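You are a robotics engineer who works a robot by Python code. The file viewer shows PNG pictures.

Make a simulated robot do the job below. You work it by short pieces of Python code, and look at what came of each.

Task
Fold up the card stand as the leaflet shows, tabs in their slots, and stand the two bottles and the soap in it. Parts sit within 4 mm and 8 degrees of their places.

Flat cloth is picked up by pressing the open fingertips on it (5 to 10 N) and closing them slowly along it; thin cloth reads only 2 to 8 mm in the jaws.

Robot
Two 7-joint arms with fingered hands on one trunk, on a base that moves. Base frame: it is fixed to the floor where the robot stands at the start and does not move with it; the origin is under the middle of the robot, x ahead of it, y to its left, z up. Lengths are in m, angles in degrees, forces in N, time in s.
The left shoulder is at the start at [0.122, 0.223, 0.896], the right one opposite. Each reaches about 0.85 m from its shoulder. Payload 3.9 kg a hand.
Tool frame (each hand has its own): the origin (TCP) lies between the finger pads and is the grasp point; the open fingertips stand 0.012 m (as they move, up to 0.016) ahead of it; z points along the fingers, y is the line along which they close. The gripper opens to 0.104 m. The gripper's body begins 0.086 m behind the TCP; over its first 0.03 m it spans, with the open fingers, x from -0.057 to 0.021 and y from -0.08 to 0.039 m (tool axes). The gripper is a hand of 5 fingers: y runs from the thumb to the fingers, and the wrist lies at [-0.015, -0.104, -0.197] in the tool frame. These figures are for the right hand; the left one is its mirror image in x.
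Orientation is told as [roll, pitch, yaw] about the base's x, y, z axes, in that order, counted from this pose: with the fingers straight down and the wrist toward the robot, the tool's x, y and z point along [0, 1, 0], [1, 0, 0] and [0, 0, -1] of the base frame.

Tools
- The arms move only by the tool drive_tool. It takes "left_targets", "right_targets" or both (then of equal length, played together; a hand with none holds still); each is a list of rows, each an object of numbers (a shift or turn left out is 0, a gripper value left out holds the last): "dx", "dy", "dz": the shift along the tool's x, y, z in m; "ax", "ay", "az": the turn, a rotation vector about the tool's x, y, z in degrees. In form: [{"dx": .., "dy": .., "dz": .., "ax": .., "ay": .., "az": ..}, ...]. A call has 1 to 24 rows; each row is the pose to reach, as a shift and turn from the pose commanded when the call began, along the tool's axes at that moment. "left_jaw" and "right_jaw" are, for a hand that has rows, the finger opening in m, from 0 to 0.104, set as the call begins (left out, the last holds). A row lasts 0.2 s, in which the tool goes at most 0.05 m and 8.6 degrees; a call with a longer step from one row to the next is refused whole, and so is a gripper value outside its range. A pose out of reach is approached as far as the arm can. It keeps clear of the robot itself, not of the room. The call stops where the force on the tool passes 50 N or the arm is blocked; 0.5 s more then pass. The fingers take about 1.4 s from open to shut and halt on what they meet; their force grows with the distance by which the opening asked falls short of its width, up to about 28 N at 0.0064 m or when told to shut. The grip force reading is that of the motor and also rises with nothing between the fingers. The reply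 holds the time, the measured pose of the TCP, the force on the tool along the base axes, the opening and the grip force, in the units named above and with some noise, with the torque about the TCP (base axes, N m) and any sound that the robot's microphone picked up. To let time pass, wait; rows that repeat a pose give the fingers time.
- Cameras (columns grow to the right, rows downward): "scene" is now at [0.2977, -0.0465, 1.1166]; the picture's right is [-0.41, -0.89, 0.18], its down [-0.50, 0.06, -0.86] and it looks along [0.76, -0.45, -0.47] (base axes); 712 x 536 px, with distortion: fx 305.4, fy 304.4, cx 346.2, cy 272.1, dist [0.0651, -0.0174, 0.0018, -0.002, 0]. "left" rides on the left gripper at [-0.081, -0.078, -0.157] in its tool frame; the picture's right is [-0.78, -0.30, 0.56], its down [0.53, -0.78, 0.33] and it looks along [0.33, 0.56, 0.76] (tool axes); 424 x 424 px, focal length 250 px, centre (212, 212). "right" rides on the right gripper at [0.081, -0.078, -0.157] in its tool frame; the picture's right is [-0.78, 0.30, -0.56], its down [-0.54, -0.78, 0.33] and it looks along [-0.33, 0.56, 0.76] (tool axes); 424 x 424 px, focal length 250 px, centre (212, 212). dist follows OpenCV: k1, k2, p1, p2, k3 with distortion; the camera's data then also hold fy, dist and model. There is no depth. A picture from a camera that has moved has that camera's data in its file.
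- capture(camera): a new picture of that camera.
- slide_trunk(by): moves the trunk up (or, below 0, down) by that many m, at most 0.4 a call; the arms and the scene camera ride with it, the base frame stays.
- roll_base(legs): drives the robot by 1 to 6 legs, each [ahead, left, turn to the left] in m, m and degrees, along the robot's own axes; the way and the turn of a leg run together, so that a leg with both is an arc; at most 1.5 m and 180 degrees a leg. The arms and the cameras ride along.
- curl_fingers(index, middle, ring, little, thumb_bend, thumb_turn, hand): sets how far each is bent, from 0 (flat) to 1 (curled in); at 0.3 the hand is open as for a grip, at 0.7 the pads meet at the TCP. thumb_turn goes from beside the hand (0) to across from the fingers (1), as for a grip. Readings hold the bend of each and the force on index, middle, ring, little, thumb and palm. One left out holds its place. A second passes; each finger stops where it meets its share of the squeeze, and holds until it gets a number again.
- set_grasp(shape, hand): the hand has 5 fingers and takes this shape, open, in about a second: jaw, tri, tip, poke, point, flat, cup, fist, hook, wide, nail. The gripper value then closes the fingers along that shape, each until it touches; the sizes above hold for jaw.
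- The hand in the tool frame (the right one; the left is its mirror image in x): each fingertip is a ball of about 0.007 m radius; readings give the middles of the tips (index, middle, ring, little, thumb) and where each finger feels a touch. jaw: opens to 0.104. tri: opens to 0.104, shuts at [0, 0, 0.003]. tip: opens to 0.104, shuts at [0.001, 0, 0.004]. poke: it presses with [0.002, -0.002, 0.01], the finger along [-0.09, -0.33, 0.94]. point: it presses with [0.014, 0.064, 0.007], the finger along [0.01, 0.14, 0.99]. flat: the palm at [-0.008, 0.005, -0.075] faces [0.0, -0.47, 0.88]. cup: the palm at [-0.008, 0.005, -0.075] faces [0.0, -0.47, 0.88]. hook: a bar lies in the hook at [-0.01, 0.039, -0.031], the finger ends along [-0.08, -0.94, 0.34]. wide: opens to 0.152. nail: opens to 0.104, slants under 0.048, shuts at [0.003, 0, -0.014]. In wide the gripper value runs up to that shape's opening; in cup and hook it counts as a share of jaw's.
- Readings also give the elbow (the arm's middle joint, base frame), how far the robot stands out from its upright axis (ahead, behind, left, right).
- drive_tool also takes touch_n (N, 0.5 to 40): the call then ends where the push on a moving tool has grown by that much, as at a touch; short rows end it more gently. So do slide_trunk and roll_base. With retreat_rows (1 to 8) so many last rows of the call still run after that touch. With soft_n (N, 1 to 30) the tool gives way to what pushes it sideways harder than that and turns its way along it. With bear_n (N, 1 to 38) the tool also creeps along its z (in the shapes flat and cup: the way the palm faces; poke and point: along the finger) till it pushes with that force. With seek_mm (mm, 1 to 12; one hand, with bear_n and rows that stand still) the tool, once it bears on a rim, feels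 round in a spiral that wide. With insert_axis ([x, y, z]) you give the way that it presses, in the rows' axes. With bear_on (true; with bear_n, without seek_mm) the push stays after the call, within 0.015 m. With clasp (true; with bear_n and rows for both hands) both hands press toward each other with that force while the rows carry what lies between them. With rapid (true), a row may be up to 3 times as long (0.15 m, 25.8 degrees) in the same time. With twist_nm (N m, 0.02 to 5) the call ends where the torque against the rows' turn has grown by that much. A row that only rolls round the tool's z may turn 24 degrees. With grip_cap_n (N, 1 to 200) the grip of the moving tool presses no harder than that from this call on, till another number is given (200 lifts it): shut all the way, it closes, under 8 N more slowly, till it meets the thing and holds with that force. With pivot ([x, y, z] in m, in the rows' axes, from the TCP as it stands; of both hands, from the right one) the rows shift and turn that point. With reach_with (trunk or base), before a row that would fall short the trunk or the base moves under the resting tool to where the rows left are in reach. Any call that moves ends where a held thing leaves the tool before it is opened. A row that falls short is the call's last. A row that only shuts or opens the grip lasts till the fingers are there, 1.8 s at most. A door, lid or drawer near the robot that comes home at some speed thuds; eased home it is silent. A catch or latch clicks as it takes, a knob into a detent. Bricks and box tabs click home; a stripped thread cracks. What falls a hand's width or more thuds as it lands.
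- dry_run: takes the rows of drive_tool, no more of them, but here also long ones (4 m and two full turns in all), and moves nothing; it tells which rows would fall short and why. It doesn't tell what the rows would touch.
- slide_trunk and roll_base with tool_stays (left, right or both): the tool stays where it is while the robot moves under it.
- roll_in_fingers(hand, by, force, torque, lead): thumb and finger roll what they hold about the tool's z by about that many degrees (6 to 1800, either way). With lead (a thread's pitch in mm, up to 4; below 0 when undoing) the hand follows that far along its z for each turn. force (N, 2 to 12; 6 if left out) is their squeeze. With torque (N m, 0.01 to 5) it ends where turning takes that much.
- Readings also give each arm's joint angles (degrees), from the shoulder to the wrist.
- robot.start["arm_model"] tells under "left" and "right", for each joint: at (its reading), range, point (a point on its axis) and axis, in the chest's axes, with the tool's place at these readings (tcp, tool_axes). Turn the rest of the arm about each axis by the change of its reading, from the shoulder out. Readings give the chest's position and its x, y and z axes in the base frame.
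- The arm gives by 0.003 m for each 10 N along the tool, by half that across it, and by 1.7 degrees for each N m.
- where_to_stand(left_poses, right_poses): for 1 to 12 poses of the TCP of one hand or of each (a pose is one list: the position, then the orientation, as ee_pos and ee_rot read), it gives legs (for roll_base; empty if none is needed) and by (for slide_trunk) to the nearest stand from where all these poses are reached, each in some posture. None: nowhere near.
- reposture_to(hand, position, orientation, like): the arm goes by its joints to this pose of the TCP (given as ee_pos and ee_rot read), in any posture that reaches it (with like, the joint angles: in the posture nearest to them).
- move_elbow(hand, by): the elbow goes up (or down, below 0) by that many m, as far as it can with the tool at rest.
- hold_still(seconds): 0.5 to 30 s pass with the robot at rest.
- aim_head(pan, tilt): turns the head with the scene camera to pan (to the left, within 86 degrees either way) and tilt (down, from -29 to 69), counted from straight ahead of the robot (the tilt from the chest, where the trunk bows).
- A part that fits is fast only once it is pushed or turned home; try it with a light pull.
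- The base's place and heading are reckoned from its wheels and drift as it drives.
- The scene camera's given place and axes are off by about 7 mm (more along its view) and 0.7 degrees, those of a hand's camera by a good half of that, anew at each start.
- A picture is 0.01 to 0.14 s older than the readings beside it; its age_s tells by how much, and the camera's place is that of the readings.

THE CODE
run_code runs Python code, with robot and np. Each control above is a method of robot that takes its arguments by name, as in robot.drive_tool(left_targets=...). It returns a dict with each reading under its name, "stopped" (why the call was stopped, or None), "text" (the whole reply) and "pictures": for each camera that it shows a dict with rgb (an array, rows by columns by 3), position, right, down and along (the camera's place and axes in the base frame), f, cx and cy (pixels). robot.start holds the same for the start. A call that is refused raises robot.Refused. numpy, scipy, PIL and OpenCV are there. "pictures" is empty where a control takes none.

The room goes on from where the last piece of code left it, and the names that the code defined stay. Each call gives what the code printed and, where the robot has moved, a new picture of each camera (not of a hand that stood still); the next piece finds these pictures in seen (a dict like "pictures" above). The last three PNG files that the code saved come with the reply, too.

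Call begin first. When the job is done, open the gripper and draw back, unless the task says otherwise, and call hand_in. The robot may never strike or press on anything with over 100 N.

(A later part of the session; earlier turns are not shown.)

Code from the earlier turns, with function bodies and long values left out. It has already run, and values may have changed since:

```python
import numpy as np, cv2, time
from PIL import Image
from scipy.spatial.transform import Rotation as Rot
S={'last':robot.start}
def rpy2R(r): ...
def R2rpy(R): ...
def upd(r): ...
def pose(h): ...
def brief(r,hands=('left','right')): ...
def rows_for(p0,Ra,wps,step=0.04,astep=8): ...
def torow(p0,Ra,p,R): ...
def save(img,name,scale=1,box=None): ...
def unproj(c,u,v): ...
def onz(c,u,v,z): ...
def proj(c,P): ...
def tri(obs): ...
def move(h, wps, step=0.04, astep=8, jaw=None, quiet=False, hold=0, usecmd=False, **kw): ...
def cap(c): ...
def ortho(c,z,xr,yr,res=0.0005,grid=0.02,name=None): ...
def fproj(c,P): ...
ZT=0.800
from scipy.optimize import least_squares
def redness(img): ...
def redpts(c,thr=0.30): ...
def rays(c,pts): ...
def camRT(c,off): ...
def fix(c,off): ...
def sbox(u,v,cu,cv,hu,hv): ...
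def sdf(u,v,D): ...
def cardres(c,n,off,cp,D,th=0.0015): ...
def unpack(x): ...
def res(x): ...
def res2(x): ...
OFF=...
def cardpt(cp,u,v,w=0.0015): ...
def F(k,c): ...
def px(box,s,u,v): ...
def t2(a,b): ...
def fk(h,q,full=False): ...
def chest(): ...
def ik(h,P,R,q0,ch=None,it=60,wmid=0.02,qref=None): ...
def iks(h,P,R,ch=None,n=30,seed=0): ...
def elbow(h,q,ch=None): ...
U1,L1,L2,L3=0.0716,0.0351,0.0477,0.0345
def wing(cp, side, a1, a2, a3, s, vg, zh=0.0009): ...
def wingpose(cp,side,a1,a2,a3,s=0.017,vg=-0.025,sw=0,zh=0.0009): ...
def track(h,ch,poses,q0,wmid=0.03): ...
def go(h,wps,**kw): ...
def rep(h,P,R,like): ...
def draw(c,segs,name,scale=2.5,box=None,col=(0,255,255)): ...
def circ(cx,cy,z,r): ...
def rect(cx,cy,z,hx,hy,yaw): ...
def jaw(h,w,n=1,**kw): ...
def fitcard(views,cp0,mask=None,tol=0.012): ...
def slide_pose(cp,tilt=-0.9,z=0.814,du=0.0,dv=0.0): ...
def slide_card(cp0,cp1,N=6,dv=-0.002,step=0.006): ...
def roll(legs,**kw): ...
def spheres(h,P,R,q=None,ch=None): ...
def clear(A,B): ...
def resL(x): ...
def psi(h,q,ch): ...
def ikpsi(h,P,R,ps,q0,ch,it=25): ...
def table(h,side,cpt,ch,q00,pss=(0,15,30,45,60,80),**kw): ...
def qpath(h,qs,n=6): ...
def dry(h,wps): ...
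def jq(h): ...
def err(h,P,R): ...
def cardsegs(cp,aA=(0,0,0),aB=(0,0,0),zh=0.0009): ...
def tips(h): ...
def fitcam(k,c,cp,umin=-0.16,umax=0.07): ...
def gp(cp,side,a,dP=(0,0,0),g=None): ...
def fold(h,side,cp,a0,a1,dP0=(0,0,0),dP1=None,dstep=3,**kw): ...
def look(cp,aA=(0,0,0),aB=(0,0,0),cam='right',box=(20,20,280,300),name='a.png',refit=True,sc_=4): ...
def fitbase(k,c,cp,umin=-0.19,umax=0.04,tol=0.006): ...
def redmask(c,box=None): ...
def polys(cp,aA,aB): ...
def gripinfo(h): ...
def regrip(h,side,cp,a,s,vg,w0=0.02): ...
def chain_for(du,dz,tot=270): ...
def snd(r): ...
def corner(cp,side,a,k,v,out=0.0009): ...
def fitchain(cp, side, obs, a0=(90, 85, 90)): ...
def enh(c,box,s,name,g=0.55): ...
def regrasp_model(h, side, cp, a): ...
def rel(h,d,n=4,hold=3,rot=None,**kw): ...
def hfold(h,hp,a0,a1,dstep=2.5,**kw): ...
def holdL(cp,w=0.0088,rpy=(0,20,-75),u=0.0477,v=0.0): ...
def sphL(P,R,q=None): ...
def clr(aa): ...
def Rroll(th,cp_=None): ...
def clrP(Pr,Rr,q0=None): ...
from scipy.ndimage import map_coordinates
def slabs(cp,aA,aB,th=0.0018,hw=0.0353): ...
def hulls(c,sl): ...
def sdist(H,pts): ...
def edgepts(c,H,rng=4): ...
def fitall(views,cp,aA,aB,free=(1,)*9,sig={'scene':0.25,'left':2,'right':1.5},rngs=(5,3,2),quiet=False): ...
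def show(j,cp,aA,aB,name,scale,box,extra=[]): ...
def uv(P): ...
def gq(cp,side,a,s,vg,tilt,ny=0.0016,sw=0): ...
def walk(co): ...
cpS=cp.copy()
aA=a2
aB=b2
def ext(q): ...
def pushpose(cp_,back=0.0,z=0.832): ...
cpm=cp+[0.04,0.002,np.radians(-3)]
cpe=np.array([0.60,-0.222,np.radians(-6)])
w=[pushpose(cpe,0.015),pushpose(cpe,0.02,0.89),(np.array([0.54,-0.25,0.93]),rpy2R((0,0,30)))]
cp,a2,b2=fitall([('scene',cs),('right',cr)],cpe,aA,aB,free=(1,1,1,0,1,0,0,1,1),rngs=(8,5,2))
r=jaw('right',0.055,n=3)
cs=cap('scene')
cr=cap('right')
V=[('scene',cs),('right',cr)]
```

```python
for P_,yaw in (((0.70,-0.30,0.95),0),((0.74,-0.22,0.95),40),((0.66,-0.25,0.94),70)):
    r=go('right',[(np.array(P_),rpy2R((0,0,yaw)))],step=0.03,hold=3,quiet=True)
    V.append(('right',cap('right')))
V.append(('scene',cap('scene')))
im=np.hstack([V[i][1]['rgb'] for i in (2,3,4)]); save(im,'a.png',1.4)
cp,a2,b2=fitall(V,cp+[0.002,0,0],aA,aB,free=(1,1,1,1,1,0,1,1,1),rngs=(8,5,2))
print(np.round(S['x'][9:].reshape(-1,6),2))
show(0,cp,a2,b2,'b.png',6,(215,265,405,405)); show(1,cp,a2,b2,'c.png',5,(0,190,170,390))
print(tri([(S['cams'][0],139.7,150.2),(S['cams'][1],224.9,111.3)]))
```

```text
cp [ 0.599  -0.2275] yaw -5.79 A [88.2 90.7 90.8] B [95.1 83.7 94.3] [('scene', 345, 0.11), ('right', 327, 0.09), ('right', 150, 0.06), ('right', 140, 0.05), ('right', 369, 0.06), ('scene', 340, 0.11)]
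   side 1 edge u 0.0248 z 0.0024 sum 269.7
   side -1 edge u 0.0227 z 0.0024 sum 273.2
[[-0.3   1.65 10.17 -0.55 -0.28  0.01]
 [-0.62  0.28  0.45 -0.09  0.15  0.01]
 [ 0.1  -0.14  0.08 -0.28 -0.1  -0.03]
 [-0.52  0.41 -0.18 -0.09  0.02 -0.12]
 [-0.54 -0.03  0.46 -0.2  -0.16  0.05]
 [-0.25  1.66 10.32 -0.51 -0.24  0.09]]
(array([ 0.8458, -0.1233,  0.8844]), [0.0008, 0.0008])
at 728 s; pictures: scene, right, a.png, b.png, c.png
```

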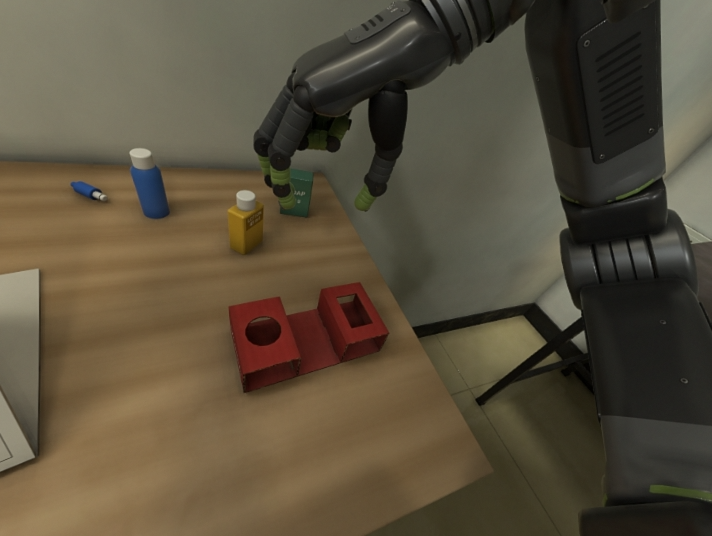

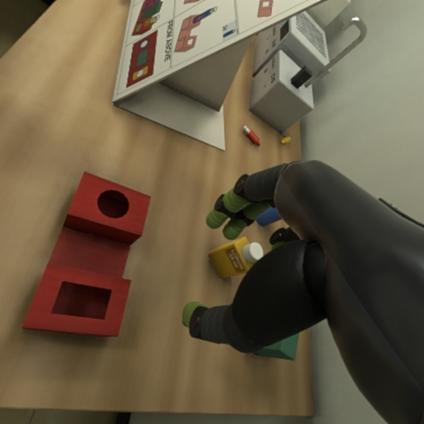

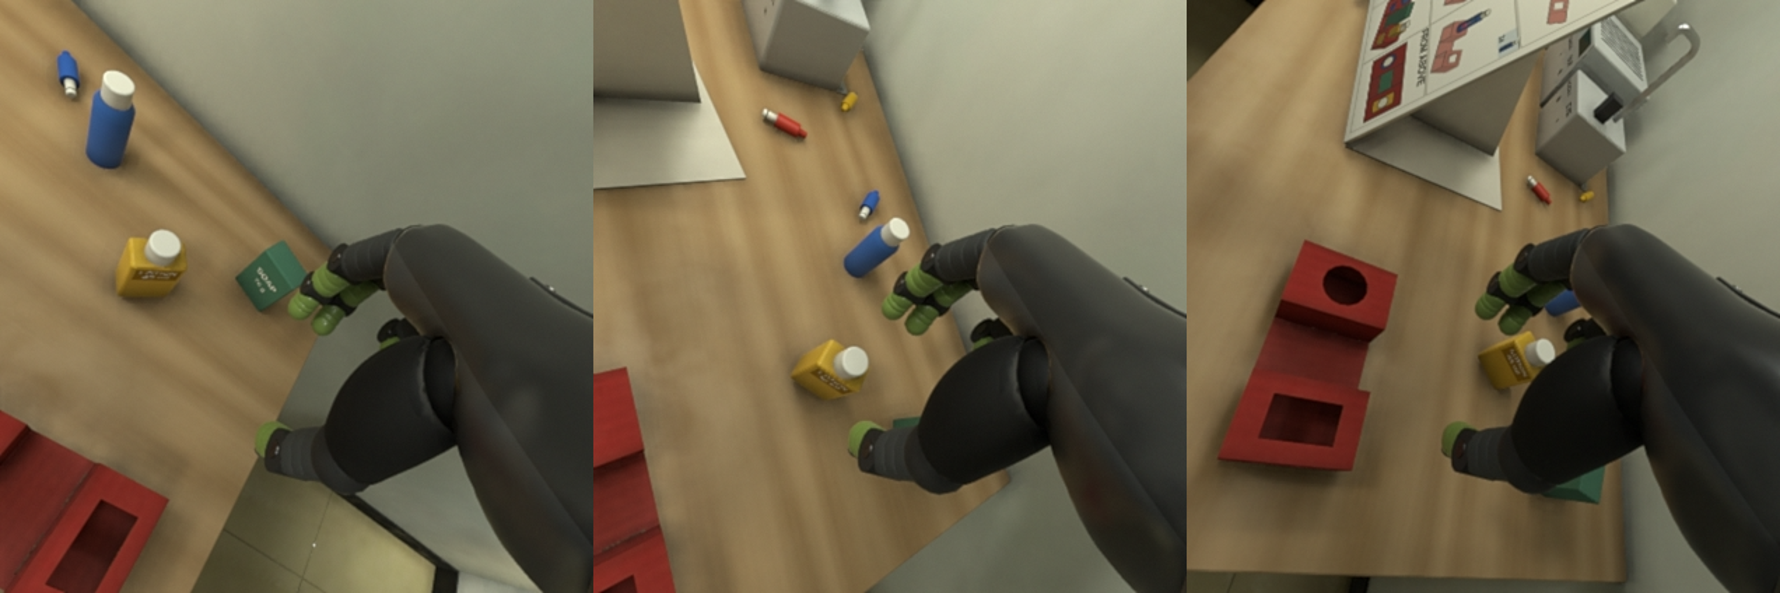

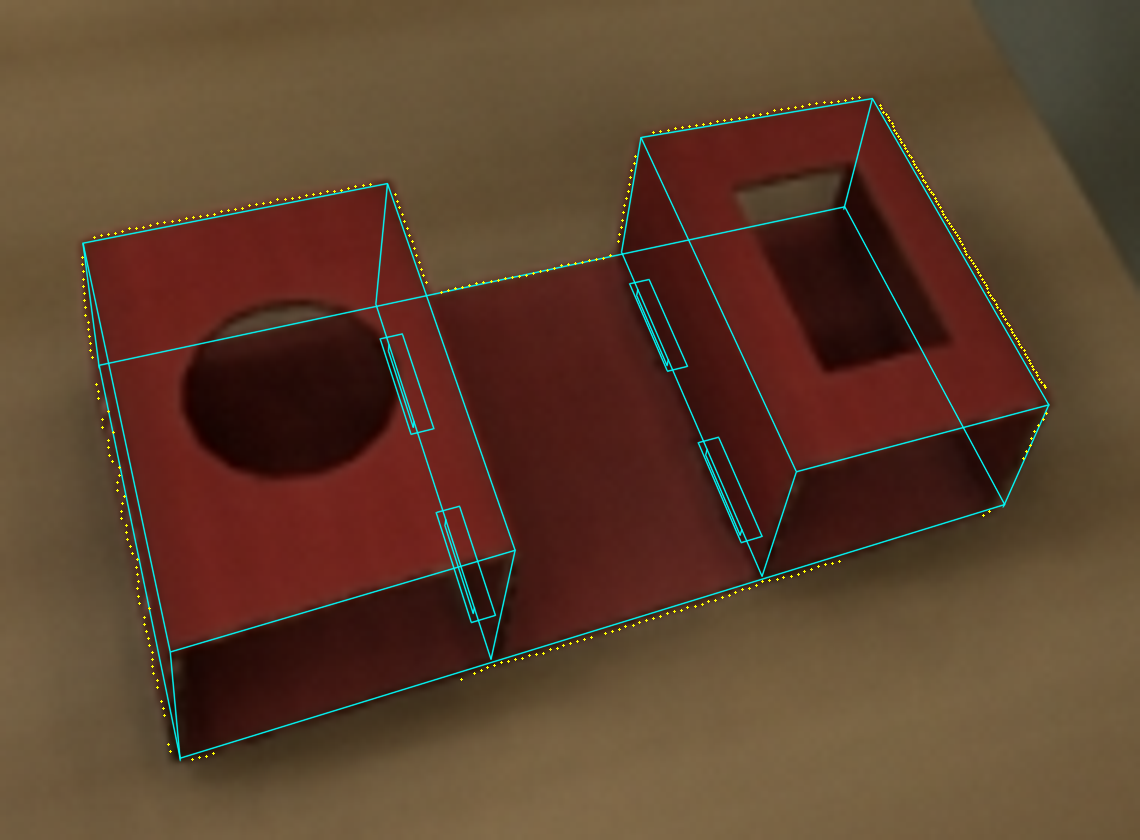

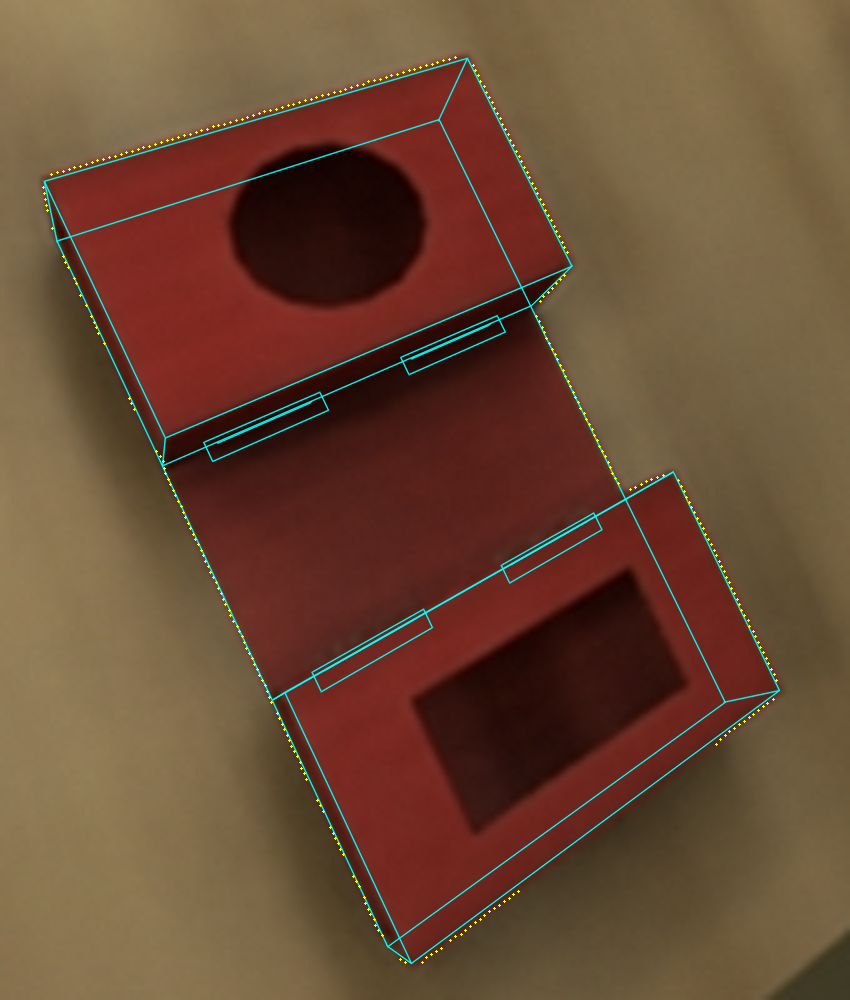

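```python
OFF['scene']=OFF['scene']+np.array([-0.00014,0.00083,0.0051,-0.0008,-0.0004,0])
cp,_,_=fitall(V,cp+[0,0.002,0],(90.3,89,90.7),(91.5,87.5,93),free=(1,1,1,0,0,0,0,0,0),rngs=(5,3,2)); aA=(90.3,89,90.7); aB=(91.5,87.5,93)
print(np.round(S['x'][9:].reshape(-1,6),2)); CAMS=list(S['cams'])
def boxpts(x,y,yaw,t,w,h,z0=0.8,Rt=None):
    L=np.array([[i*t/2,j*w/2,k*h] for i in (1,-1) for j in (1,-1) for k in (0,1)])
    Rz=Rot.from_euler('z',yaw,degrees=True).as_matrix()
    if Rt is not None: Rz=Rot.from_rotvec(np.radians([Rt[0],Rt[1],0])).as_matrix()@Rz
    return L@Rz.T+[x,y,z0]
def cylpts(x,y,r,h,z0=0.8,Rt=None,za=0):
    a_=np.linspace(0,2*np.pi,32,endpoint=False); L=np.array([[r*np.cos(t),r*np.sin(t),k] for t in a_ for k in (za,h)])
    if Rt is not None: L=L@Rot.from_rotvec(np.radians([Rt[0],Rt[1],0])).as_matrix().T
    return L+[x,y,z0]
KIND={'blue':(lambda p:p[...,2]-p[...,0],lambda I:I[2]>I[0]+20),
      'green':(lambda p:p[...,1]-p[...,0],lambda I:I[1]>I[0]+15 and I[2]>I[0]),
      'yellow':(lambda p:-p[...,2],lambda I:I[2]<0.3*I[0] and I[1]>0.55*I[0] and I[0]>60)}
def isbg(O): return O[0]>70 and 0.35*O[0]<O[2]<0.95*O[0] and 0.62*O[0]<O[1]<1.04*O[0] and O.sum()<520
def objedges(c,H,kind,rng,bg=isbg):
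    ch_,ins=KIND[kind]; im=c['rgb'].astype(float); out=[]; ts=np.arange(-rng-2,rng+2.01,0.25); h,n=H[0]
    e=np.roll(h,-1,0)-h; Ls=np.linalg.norm(e,axis=1); cum=np.r_[0,np.cumsum(Ls)]
    for s in np.arange(0,cum[-1],1.0):
        i=min(np.searchsorted(cum,s,side='right')-1,len(h)-1); p=h[i]+e[i]*(s-cum[i])/max(Ls[i],1e-6)
        if not(6<p[0]<im.shape[1]-7 and 6<p[1]<im.shape[0]-7): continue
        q=p+ts[:,None]*n[i]; pr=np.stack([map_coordinates(im[...,k],[q[:,1],q[:,0]],order=1) for k in range(3)],1); g=ch_(pr); best=None
        for j in range(8,len(ts)-8):
            I,O=pr[j-8],pr[j+8]
            if ins(I) and bg(O):
                m=(g[j-8]+g[j+8])/2
                if (g[j]-m)*(g[j+1]-m)<=0 and g[j]!=g[j+1]:
                    t=ts[j]+0.25*(m-g[j])/(g[j+1]-g[j])
                    if best is None or abs(t)<abs(best): best=t
        if best is not None: out.append(p+best*n[i])
    return np.array(out).reshape(-1,2)
def objfit(cams,kind,model,x0,xs,rngs=(6,3,2),bg=isbg,pw=0.02):
    x=np.array(x0,float); xs=np.array(xs,float); x0=x.copy()
    for rg in rngs:
        pts=[objedges(c,hulls(c,[model(x)]),kind,rg,bg) for c in cams]
        f=lambda y: np.r_[np.concatenate([sdist(hulls(c,[model(x0+y*xs)]),p) for c,p in zip(cams,pts) if len(p)]),y*pw]
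        r=least_squares(f,(x-x0)/xs,loss='soft_l1',f_scale=0.3); x=x0+r.x*xs
    print(kind,np.round(x,4),[(len(p),round(float(np.median(np.abs(sdist(hulls(c,[model(x)]),p)))),2)) if len(p) else None for c,p in zip(cams,pts)])
    S['opts']=pts; return x
def oshow(cams,model,x,scale=6,half=45,extra=[]):
    ims=[]
    for c,p in zip(cams,S['opts']):
        h=hulls(c,[model(x)])[0][0]; m=h.mean(0).astype(int); box=(m[0]-half,m[1]-half,m[0]+half,m[1]+half)
        im=draw(c,extra,None,scale,box); T=lambda a_: (a_-np.array(box[:2])+0.5)*scale-0.5
        cv2.polylines(im,[np.round(T(h)*16).astype(np.int32)],True,(255,0,255),1,cv2.LINE_AA,4)
        for q in T(p): cv2.circle(im,(int(round(q[0])),int(round(q[1]))),1,(255,255,0),-1)
        ims.append(im)
    return np.hstack(ims)
mB=lambda x: cylpts(x[0],x[1],x[2],x[3]); mX=lambda x: boxpts(*x)
cams=[CAMS[i] for i in (0,1,2,3)]
xb=objfit(cams,'blue',mB,[0.846,-0.1235,0.0145,0.066],[.001]*4); Image.fromarray(oshow(cams,mB,xb,4,45)).save('a.png')
cams=[CAMS[i] for i in (0,2,3,4)]
xy=objfit(cams,'yellow',mX,[0.761,-0.212,31,0.022,0.038,0.062],[.001,.001,1,.001,.001,.001]); Image.fromarray(oshow(cams,mX,xy,4,45)).save('b.png')
cams=[CAMS[i] for i in (0,5,1,2)]
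xg=objfit(cams,'green',mX,[0.822,-0.305,-23,0.02,0.042,0.062],[.001,.001,1,.001,.001,.001]); Image.fromarray(oshow(cams,mX,xg,4,45)).save('c.png')
```

```text
cp [ 0.6    -0.2269] yaw -5.72 A [90.3 89.  90.7] B [91.5 87.5 93. ] [('scene', 342, 0.32), ('right', 319, 0.21), ('right', 150, 0.06), ('right', 141, 0.05), ('right', 364, 0.06), ('scene', 336, 0.3)]
   side 1 edge u 0.0237 z 0.0021 sum 270.0
   side -1 edge u 0.0242 z 0.0023 sum 272.0
[[ 0.04 -2.33 -5.14  0.28  0.94 -0.6 ]
 [-0.45  0.85 -0.04  0.55  0.64 -0.03]
 [ 0.49 -0.2   0.22 -0.25  0.03 -0.26]
 [-0.21  0.45 -0.11 -0.09  0.01 -0.28]
 [-0.32  0.65  0.4   0.25 -0.11  0.14]
 [ 0.23 -2.12 -5.09  0.5   0.82 -0.69]]
blue [ 0.854  -0.1226  0.0143  0.0609] [(120, 0.21), (94, 0.25), (109, 0.13), (87, 0.2)]
yellow [ 0.7627 -0.2122 34.4884  0.0213  0.0371  0.0594] [(104, 0.16), (87, 0.39), (82, 0.46), (64, 0.7)]
green [  0.8216  -0.3037 -25.9836   0.0232   0.0421   0.0646] [(38, 0.13), (40, 0.12), (40, 0.4), (119, 0.08)]
at 728 s; pictures: a.png, b.png, c.png
```

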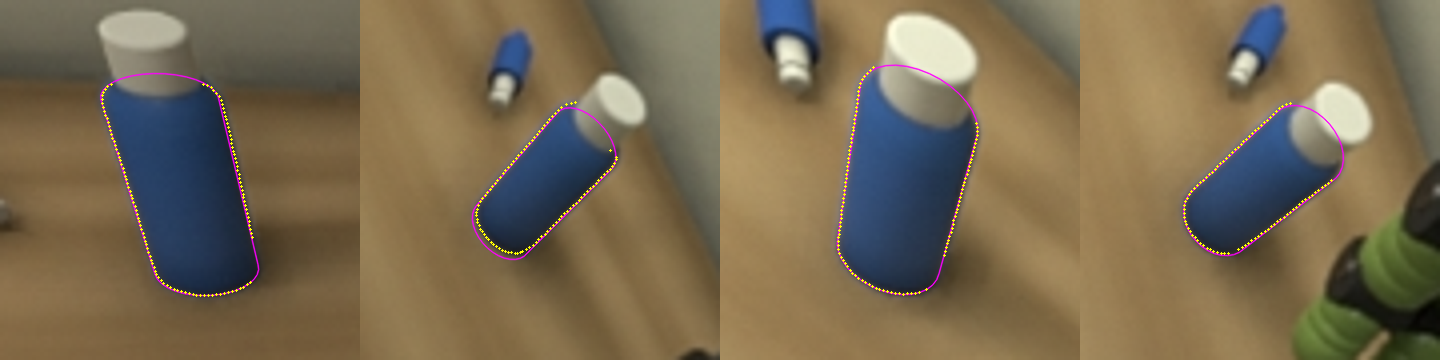

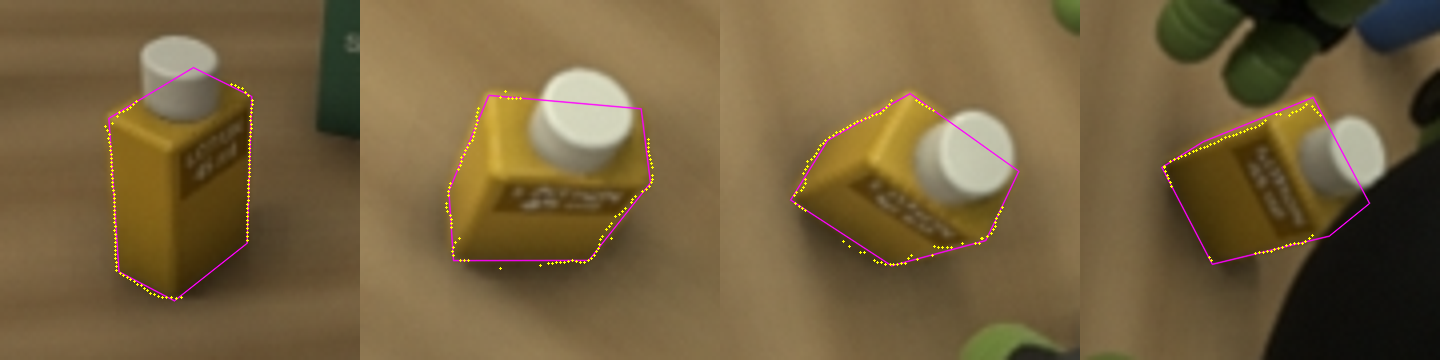

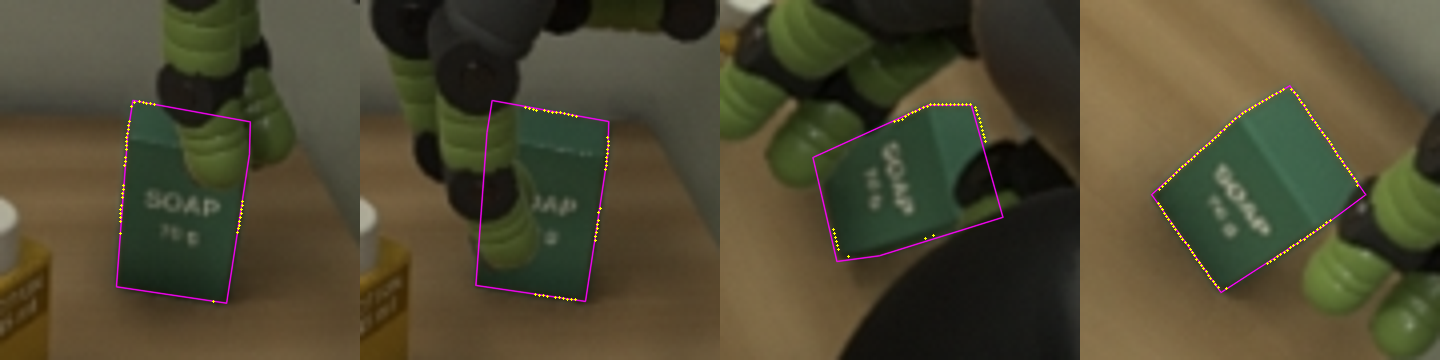

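```python
V2=[]
for P_,rpy in (((0.64,-0.33,0.885),(0,0,70)),((0.62,-0.36,0.87),(-15,0,50)),((0.60,-0.32,0.87),(0,-25,15)),((0.62,-0.27,0.885),(0,-20,15)),((0.68,-0.29,0.90),(0,0,25))):
    r=go('right',[(np.array(P_),rpy2R(rpy))],step=0.025,hold=3,quiet=True,touch_n=4)
    if r is not None: V2.append(('right',cap('right')))
V2.append(('scene',cap('scene')))
ims=[v[1]['rgb'] for v in V2[:-1]]; ims+=[ims[0]*0]*(6-len(ims))
save(np.vstack([np.hstack(ims[:3]),np.hstack(ims[3:6])]),'a.png',1.3)
cp2,a2,b2=fitall(V2+[V[1],V[4]],cp,aA,aB,free=(1,1,1,1,1,1,1,1,1),rngs=(6,3,2),sig={'scene':1,'right':1})
print(np.round(S['x'][9:].reshape(-1,6),2))
```

```text
NOT MOVED: right hand would fall short: row 1 (row 1: joint 4 at its end (1 is at the shoulder); short by 0.011 m and 9.0 degrees; the last pose is in reach with the trunk moved by 0.15 m; with reach_with the robot looks for a place from which the rows are in reach)
NOT MOVED: right hand would fall short: row 1 (row 1: joint 4 at its end (1 is at the shoulder); short by 0.007 m and 3.0 degrees; the last pose is in reach with the trunk moved by 0.15 m; with reach_with the robot looks for a place from which the rows are in reach)
cp [ 0.5991 -0.2276] yaw -5.75 A [88.7 90.  91.8] B [94.5 85.  93.5] [('right', 345, 0.1), ('right', 421, 0.11), ('right', 250, 0.07), ('scene', 342, 0.12), ('right', 329, 0.09), ('right', 368, 0.06)]
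   side 1 edge u 0.0250 z 0.0026 sum 270.4
   side -1 edge u 0.0230 z 0.0018 sum 273.0
[[-0.52 -1.09  0.64 -1.13 -0.03 -0.46]
 [-0.06 -0.73  1.01 -0.47 -0.6  -0.24]
 [ 0.62  1.81  0.84  0.9  -1.12  0.27]
 [ 0.18 -0.06 -0.08  0.02 -0.    0.09]
 [-0.71  0.91  0.63  0.23  0.17  0.14]
 [-0.84  0.35  0.64 -0.07 -0.18  0.09]]
at 739 s; pictures: scene, right, a.png
```

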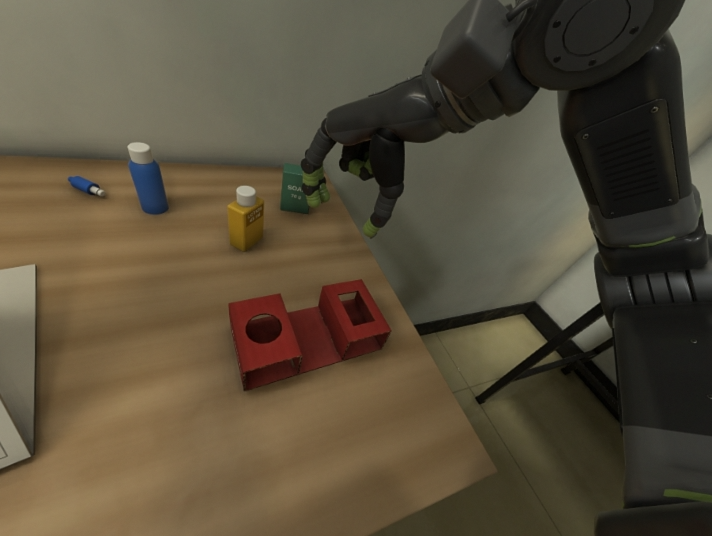

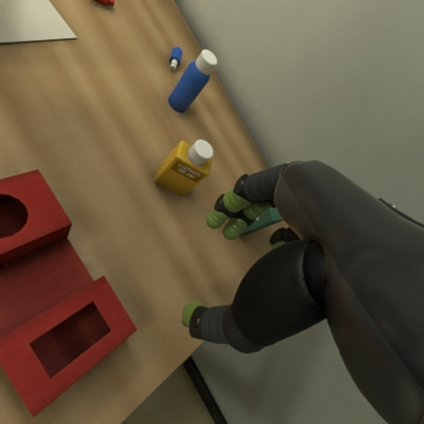

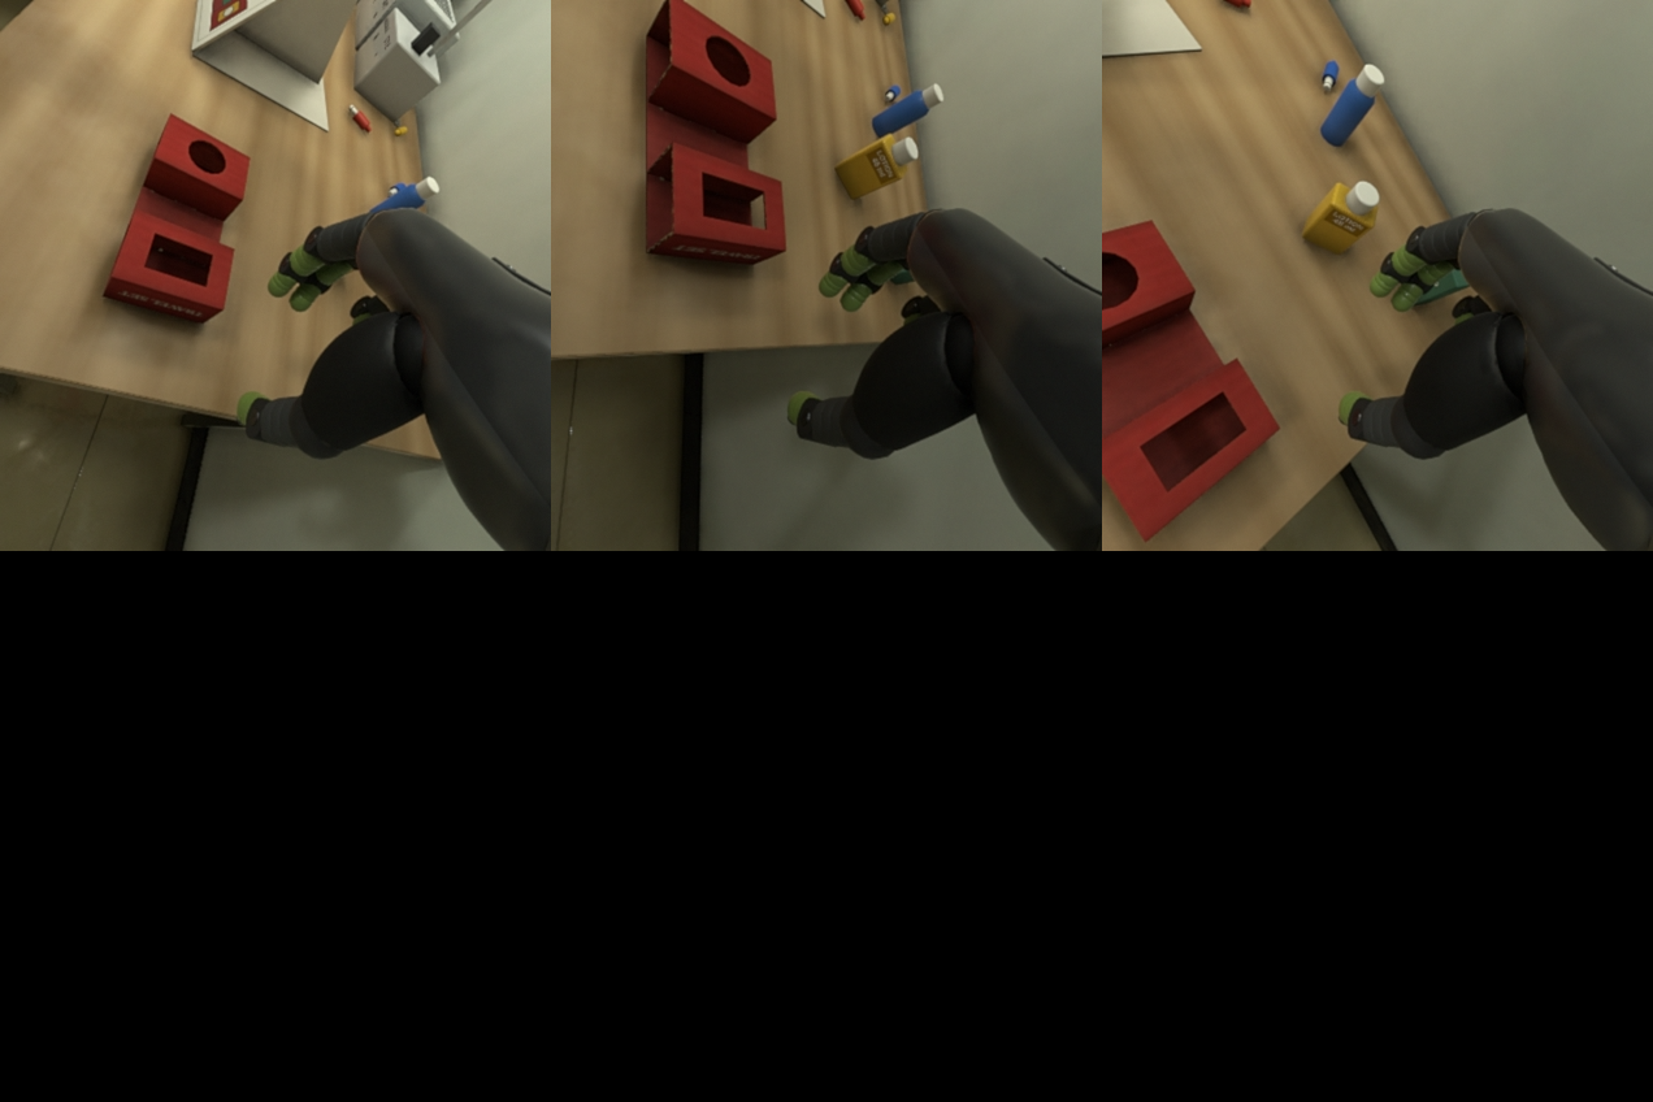

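```python
VV=V2+[V[1],V[4]]; CAM2=list(S['cams']); X2=S['x'].copy(); PTS2=list(S['pts'])
def slabs2(cp_,aA_,aB_,g):
    u1,l1,l2,l3,hw,th=g
    ev=np.array([np.cos(cp_[2]),np.sin(cp_[2]),0]);e1=np.array([-np.sin(cp_[2]),np.cos(cp_[2]),0]);ez=np.array([0,0,1.])
    c0=np.array([cp_[0],cp_[1],ZT+th/2]); out=[]
    mk=lambda p,q,n: np.array([x+ev*s*hw+n*t*th/2 for x in (p,q) for s in (1,-1) for t in (1,-1)])
    out.append(mk(c0-e1*u1,c0+e1*u1,ez))
    for side,a_ in ((1,aA_),(-1,aB_)):
        eu=e1*side; dd=lambda t: eu*np.cos(np.radians(t))+ez*np.sin(np.radians(t)); p=c0+eu*u1; t=0
        for L,ai in zip((l1,l2,l3),a_):
            t+=ai; q=p+dd(t)*L; out.append(mk(p,q,dd(t+90))); p=q
    return out
g0=np.array([U1,L1,L2,L3,0.0353,0.0018]); sc6=np.array([.002]*3+[.006]*3)
def ff(z):
    c_=np.array([z[0]/1000,z[1]/1000,np.radians(z[2])]); n=len(VV); g=g0+z[9+6*n:15+6*n]/1000; sh=z[15+6*n:]
    sl=slabs2(c_,z[3:6],z[6:9],g)
    cams=[fix(c,OFF[k]+(z[9+6*j:15+6*j]*(0.4 if k=='right' else 1)+(sh if k=='right' else 0))*sc6) for j,(k,c) in enumerate(VV)]
    return np.r_[np.concatenate([sdist(hulls(c,sl),p) for c,p in zip(cams,PTS2)]),z[9:9+6*n]*1.0,z[9+6*n:15+6*n]*[.5,.5,.5,2,.5,1],sh*0.3]
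z0=np.r_[X2,np.zeros(12)]; rr=least_squares(ff,z0,loss='soft_l1',f_scale=0.25); z=rr.x; n=len(VV)
print(np.round(z[:9],2),'geom',np.round((g0+z[9+6*n:15+6*n]/1000)*1000,2),'shared',np.round(z[15+6*n:]*sc6*1000,1),'med',np.median(np.abs(rr.fun)))
S['cams']=CAM2; S['pts']=PTS2
show(1,cp2,a2,b2,'a.png',7,(60,0,200,215)); show(0,cp2,a2,b2,'b.png',7,(70,80,200,260))
```

```text
[ 600.78 -225.92   -5.62   89.11   90.05   89.23   92.23   87.42   91.41] geom [71.07 35.73 46.75 34.5  35.57  2.32] shared [ 2.  -1.1  1.  -1.5 -4.2 -2.7] med 0.06166510104224354
at 739 s; pictures: a.png, b.png
```

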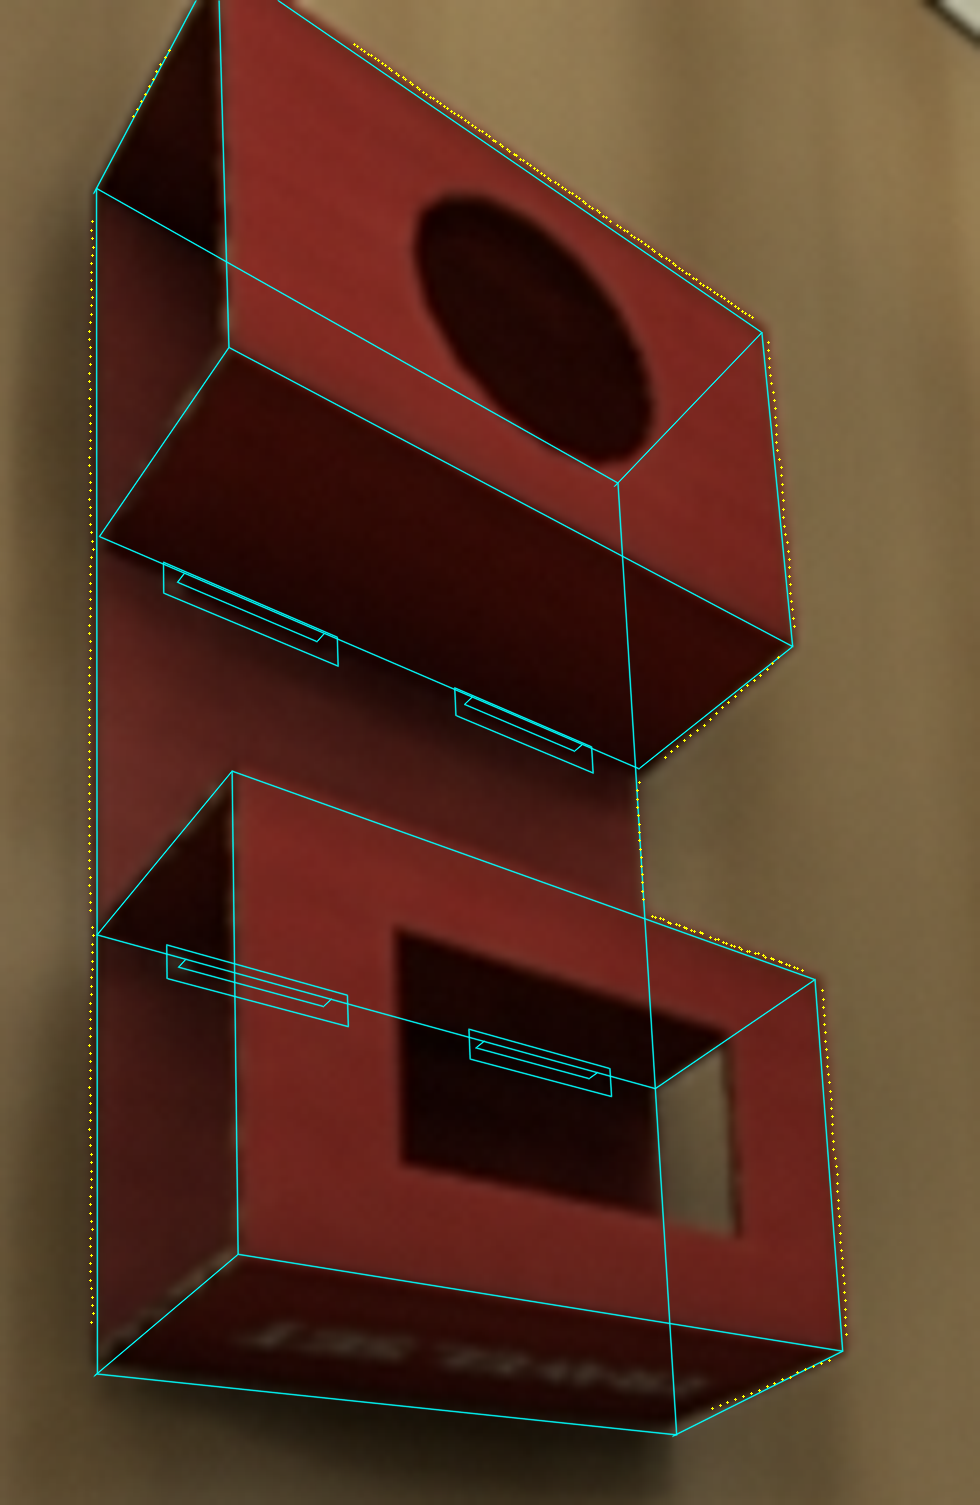

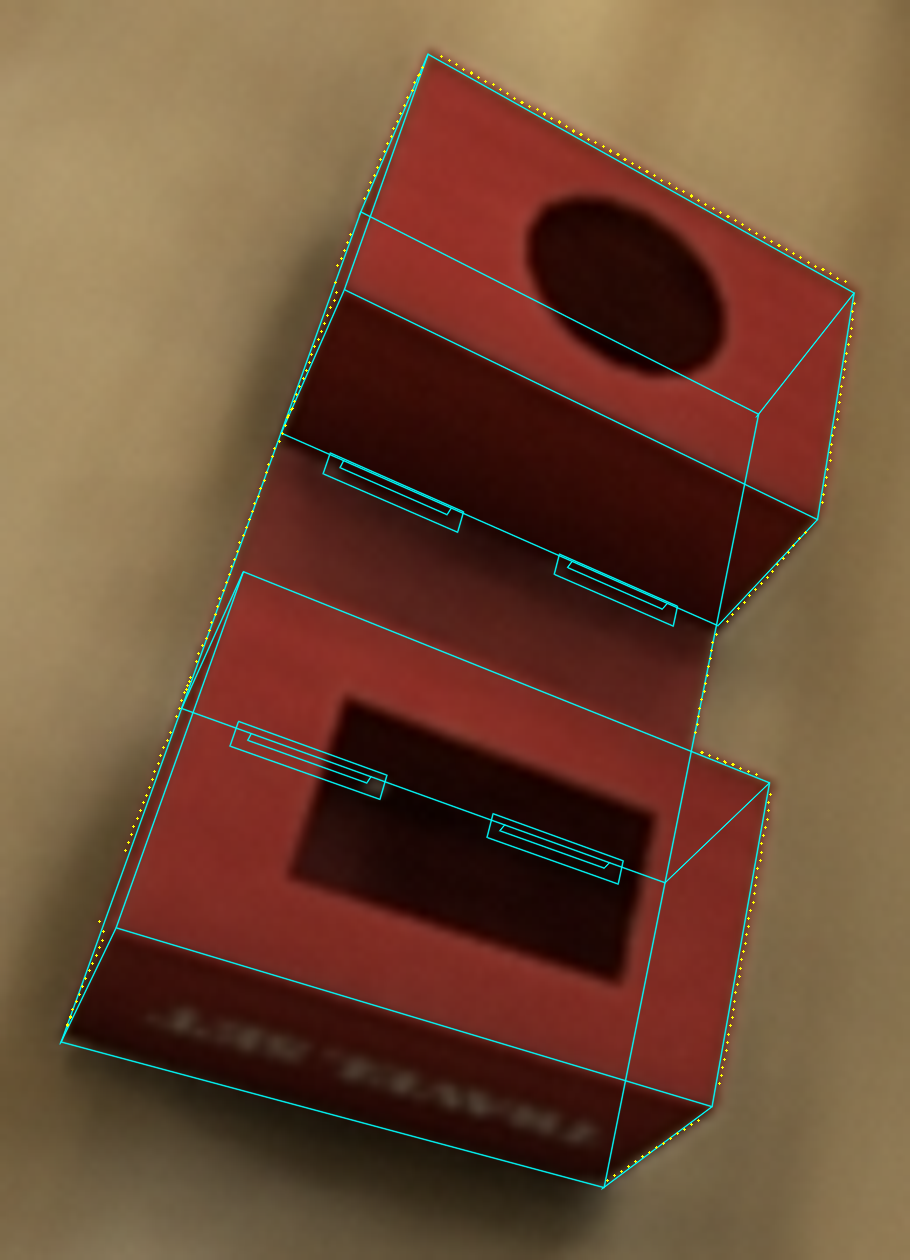

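```python
gF=g0+z[9+6*n:15+6*n]/1000; U1,L1,L2,L3=gF[:4]
OFF['right']=OFF['right']+z[15+6*n:]*sc6
slabs=lambda cp_,aA_,aB_: slabs2(cp_,aA_,aB_,gF)
cp=np.array([z[0]/1000,z[1]/1000,np.radians(z[2])]); aA=tuple(z[3:6]); aB=tuple(z[6:9])
SIG={'scene':0.5,'right':0.5,'left':2}
def stand(views,rngs=(5,3,2),quiet=False):
    c_,_,_=fitall(views,cp,aA,aB,free=(1,1,1,0,0,0,0,0,0),rngs=rngs,sig=SIG,quiet=True)
    sl=slabs(c_,aA,aB)
    if not quiet: print('stand',np.round(c_[:2],4),'yaw %.2f'%np.degrees(c_[2]),[(k,len(p),round(float(np.median(np.abs(sdist(hulls(c,sl),p)))),2) if len(p) else None) for (k,_),c,p in zip(views,S['cams'],S['pts'])])
    return c_
cp=stand(VV); print(np.round(S['x'][9:].reshape(-1,6),2))
WT=gF[5]+L1   # top face height
def rimpts(c,Pc,shape):
    im=c['rgb'][...,0].astype(float); out=[]; m=fproj(c,Pc)[0]
    if not(25<m[0]<im.shape[1]-25 and 25<m[1]<im.shape[0]-25): return np.zeros((0,3))
    for P_ in shape:
        p=fproj(c,P_)[0]; d=(p-m)/np.linalg.norm(p-m); ts=np.arange(-5,5.01,0.2); q=p+ts[:,None]*d
        g=map_coordinates(im,[q[:,1],q[:,0]],order=1); I,O=g[:6].mean(),g[-6:].mean()
        if I<0.6*O:
            j=len(g)-1-np.argmax(g[::-1]<(I+O)/2); t=ts[j]+0.1; out.append(uv(onz(c,*(p+t*d),ZT+WT)))
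    return np.array(out).reshape(-1,3)
th_=np.linspace(0,2*np.pi,60,endpoint=False)
for (k,_),c in zip(VV,S['cams']):
    p=rimpts(c,cardpt(cp,0.0483,0,WT),cardpt(cp,0.0483+0.016*np.cos(th_),0.016*np.sin(th_),WT))
    s=''
    if len(p)>30:
        x=least_squares(lambda x:(np.hypot(p[:,0]-x[0],p[:,1]-x[1])-x[2])*1000,[0.048,0,0.016],loss='soft_l1',f_scale=0.2).x; s+='round %s'%np.round(x*1000,1)
    t=np.linspace(-0.8,0.8,12); res=[]
    for uu,vv,ax in ((-0.0463+0.0126+0*t,0.0207*t,0),(-0.0463-0.0126+0*t,0.0207*t,0),(-0.0463+0.0126*t,0.0207+0*t,1),(-0.0463+0.0126*t,-0.0207+0*t,1)):
        p=rimpts(c,cardpt(cp,-0.0463,0,WT),cardpt(cp,uu,vv,WT)); res.append(np.median(p[:,ax])*1000 if len(p)>3 else np.nan)
    print(k,s,'rect u',np.round(res[:2],1),'v',np.round(res[2:],1))
```

```text
stand [ 0.6009 -0.2261] yaw -5.62 [('right', 343, 0.07), ('right', 425, 0.06), ('right', 248, 0.06), ('scene', 339, 0.08), ('right', 321, 0.06), ('right', 349, 0.05)]
[[ 0.16 -0.37 -0.26 -0.67  0.1   0.09]
 [ 0.39  0.01  0.05  0.07 -0.1  -0.07]
 [ 0.56  1.    0.2   0.47 -0.39 -0.35]
 [-0.7  -1.26 -2.59  0.82 -0.18 -0.3 ]
 [-0.54 -0.04  0.28  0.01  0.1   0.25]
 [-0.54  0.16 -0.36 -0.28  0.16 -0.06]]
right round [48.5  0.1 15.3] rect u [-34.  -58.8] v [ 20.2 -20.5]
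right round [48.6  0.2 15.3] rect u [-33.9 -59. ] v [  nan -20.3]
right  rect u [-33.6 -58.6] v [ 20.5 -20.6]
scene round [48.2  0.3 15.8] rect u [-33.8 -58.4] v [  nan -20.6]
right round [48.5  0.1 15.5] rect u [-33.6 -58.5] v [ 20.5 -20.5]
right round [48.5 -0.1 15.4] rect u [-33.8 -58.8] v [ 20.4 -20.5]
at 739 s; pictures: none, as the robot has not moved
```

```python
cams=[F(*v) for v in (V[0],V[1],V[2],V[3],V2[2],V2[1],V2[3])]
xb=objfit(cams,'blue',mB,xb,[.001]*4)
Rb=rpy2R((0,0,40)); Pb=np.array([xb[0],xb[1],0.855])
w=[(np.array([0.76,-0.22,0.94]),Rb),(Pb+[-0.02,-0.017,0.065],Rb)]
print(dry('right',w+[(Pb,Rb),(Pb+[0,0,0.06],Rb),(cardpt(cp,0.0485,0,0.12),Rb),(cardpt(cp,0.0485,0,0.057),Rb)]))
r=go('right',w,step=0.025,hold=3,touch_n=4); jq('right')
cs=cap('scene'); cr=cap('right'); cams=[F('scene',cs),F('right',cr)]
x2=objfit(cams,'blue',mB,xb,[.001,.001,1e-5,1e-5],pw=0.05); Image.fromarray(oshow(cams,mB,x2,6,55,tips('right'))).save('a.png')
```

```text
blue [ 0.8502 -0.123   0.0141  0.0632] [(123, 0.38), (76, 0.4), (100, 0.13), (72, 0.25), (92, 0.6), (104, 0.2), (124, 0.4)]
every row is in reach
t 749.5 stopped: None
  right [0.8305, -0.1408, 0.9215] [0.4, -0.3, 40.1] F [0.4, -0.2, -0.2] w 0.0547 ff [0.0, 0.1, 0.0, 0.0, 0.0, 0.0]
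  q [121.7, 26.6, -59.4, 77.0, 82.7, -88.1, 10.2] elbow [0.5904, -0.4073, 0.948] psi 66
blue [ 0.8525 -0.1233  0.0145  0.0632] [(114, 0.18), (52, 1.86)]
at 750 s; pictures: scene, right, a.png
```

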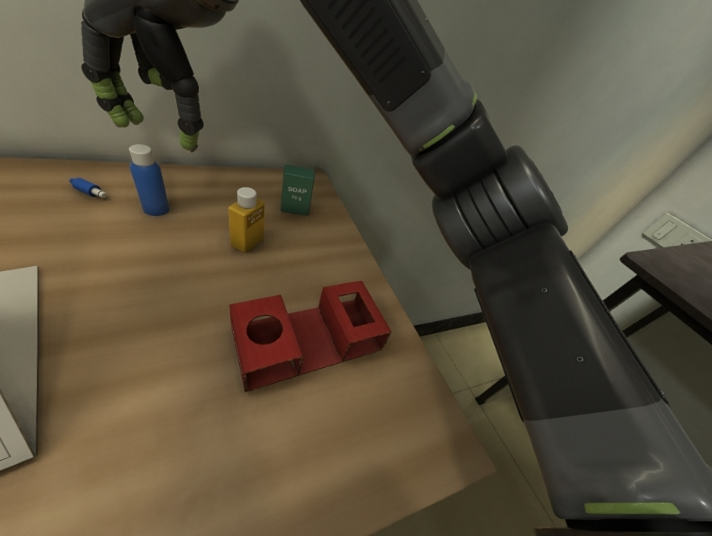

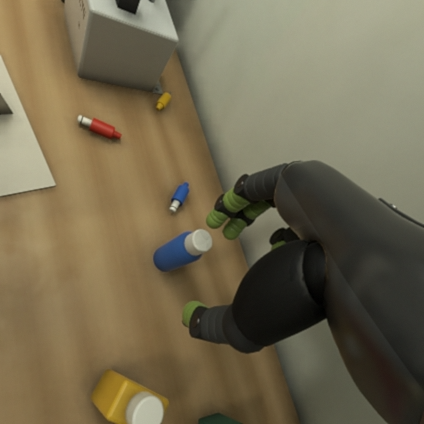

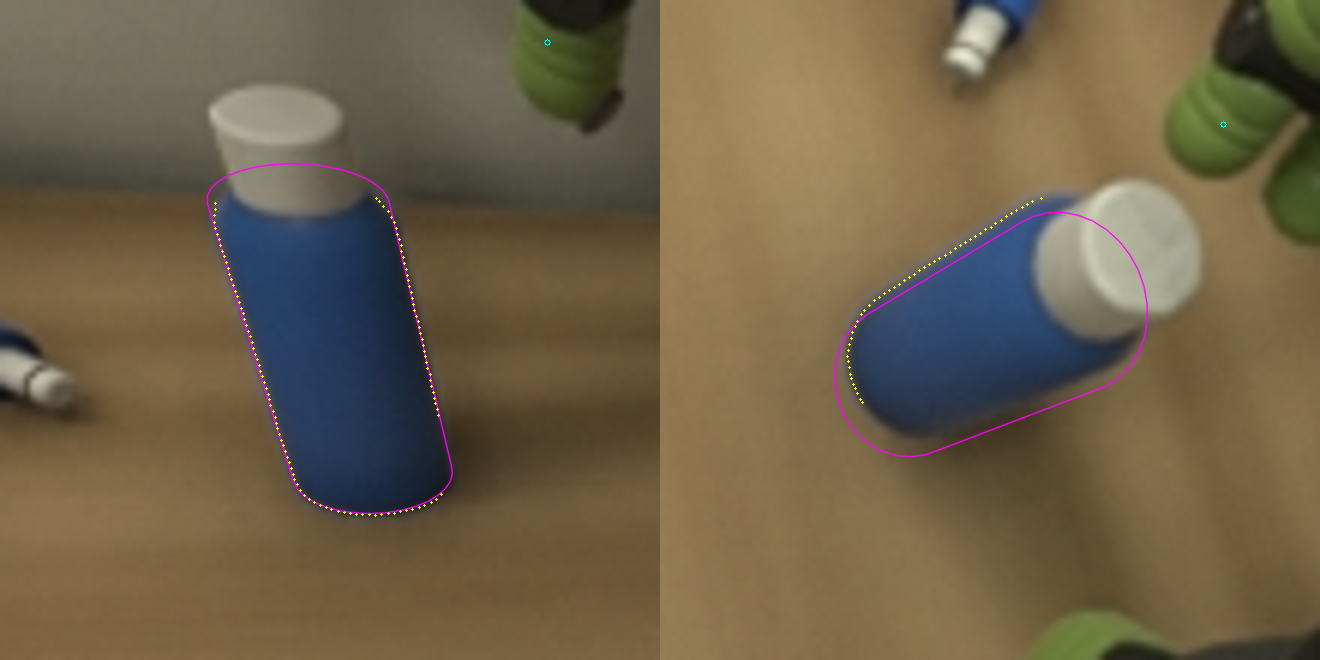

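```python
def bluefit(cr,x):
    return objfit([F('right',cr)],'blue',lambda y: cylpts(y[0],y[1],0.0143,0.060),x[:2],[.001,.001],rngs=(7,4,2),pw=0.005)
x2=bluefit(cr,xb)
Pb=np.array([x2[0],x2[1],0.855])+Rb[:,1]*0.001
r=move('right',[(Pb+[0,0,0.055],Rb),(Pb+[0,0,0.03],Rb)],step=0.008,hold=3,touch_n=2); print(err('right',Pb+[0,0,0.03],Rb))
cs=cap('scene'); cr=cap('right'); x3=bluefit(cr,x2)
m_=lambda y: cylpts(y[0],y[1],0.0143,0.060)
a_=oshow([F('right',cr)],m_,x3,5,75,tips('right')); b_=draw(F('scene',cs),tips('right'),None,5,(70,90,220,240))
Image.fromarray(np.hstack([a_,b_])).save('a.png')
P,R=pose('right'); print('bottle in tool',R.T@(np.r_[x3,P[2]]-P))
```

```text
blue [ 0.8562 -0.1207] [(81, 0.13)]
t 752.7 stopped: None
  right [0.8556, -0.1193, 0.8845] [-0.2, 0.1, 40.2] F [0.4, -0.9, -0.1] w 0.0547 ff [0.0, 0.0, 0.0, 0.1, 0.0, 0.1]
(array([-1.4,  0.7, -0.5]), array([-0.2, -0.1,  0.2]))
blue [ 0.8561 -0.1204] [(104, 0.19)]
bottle in tool [-0.0012 -0.0004  0.    ]
at 753 s; pictures: scene, right, a.png
```

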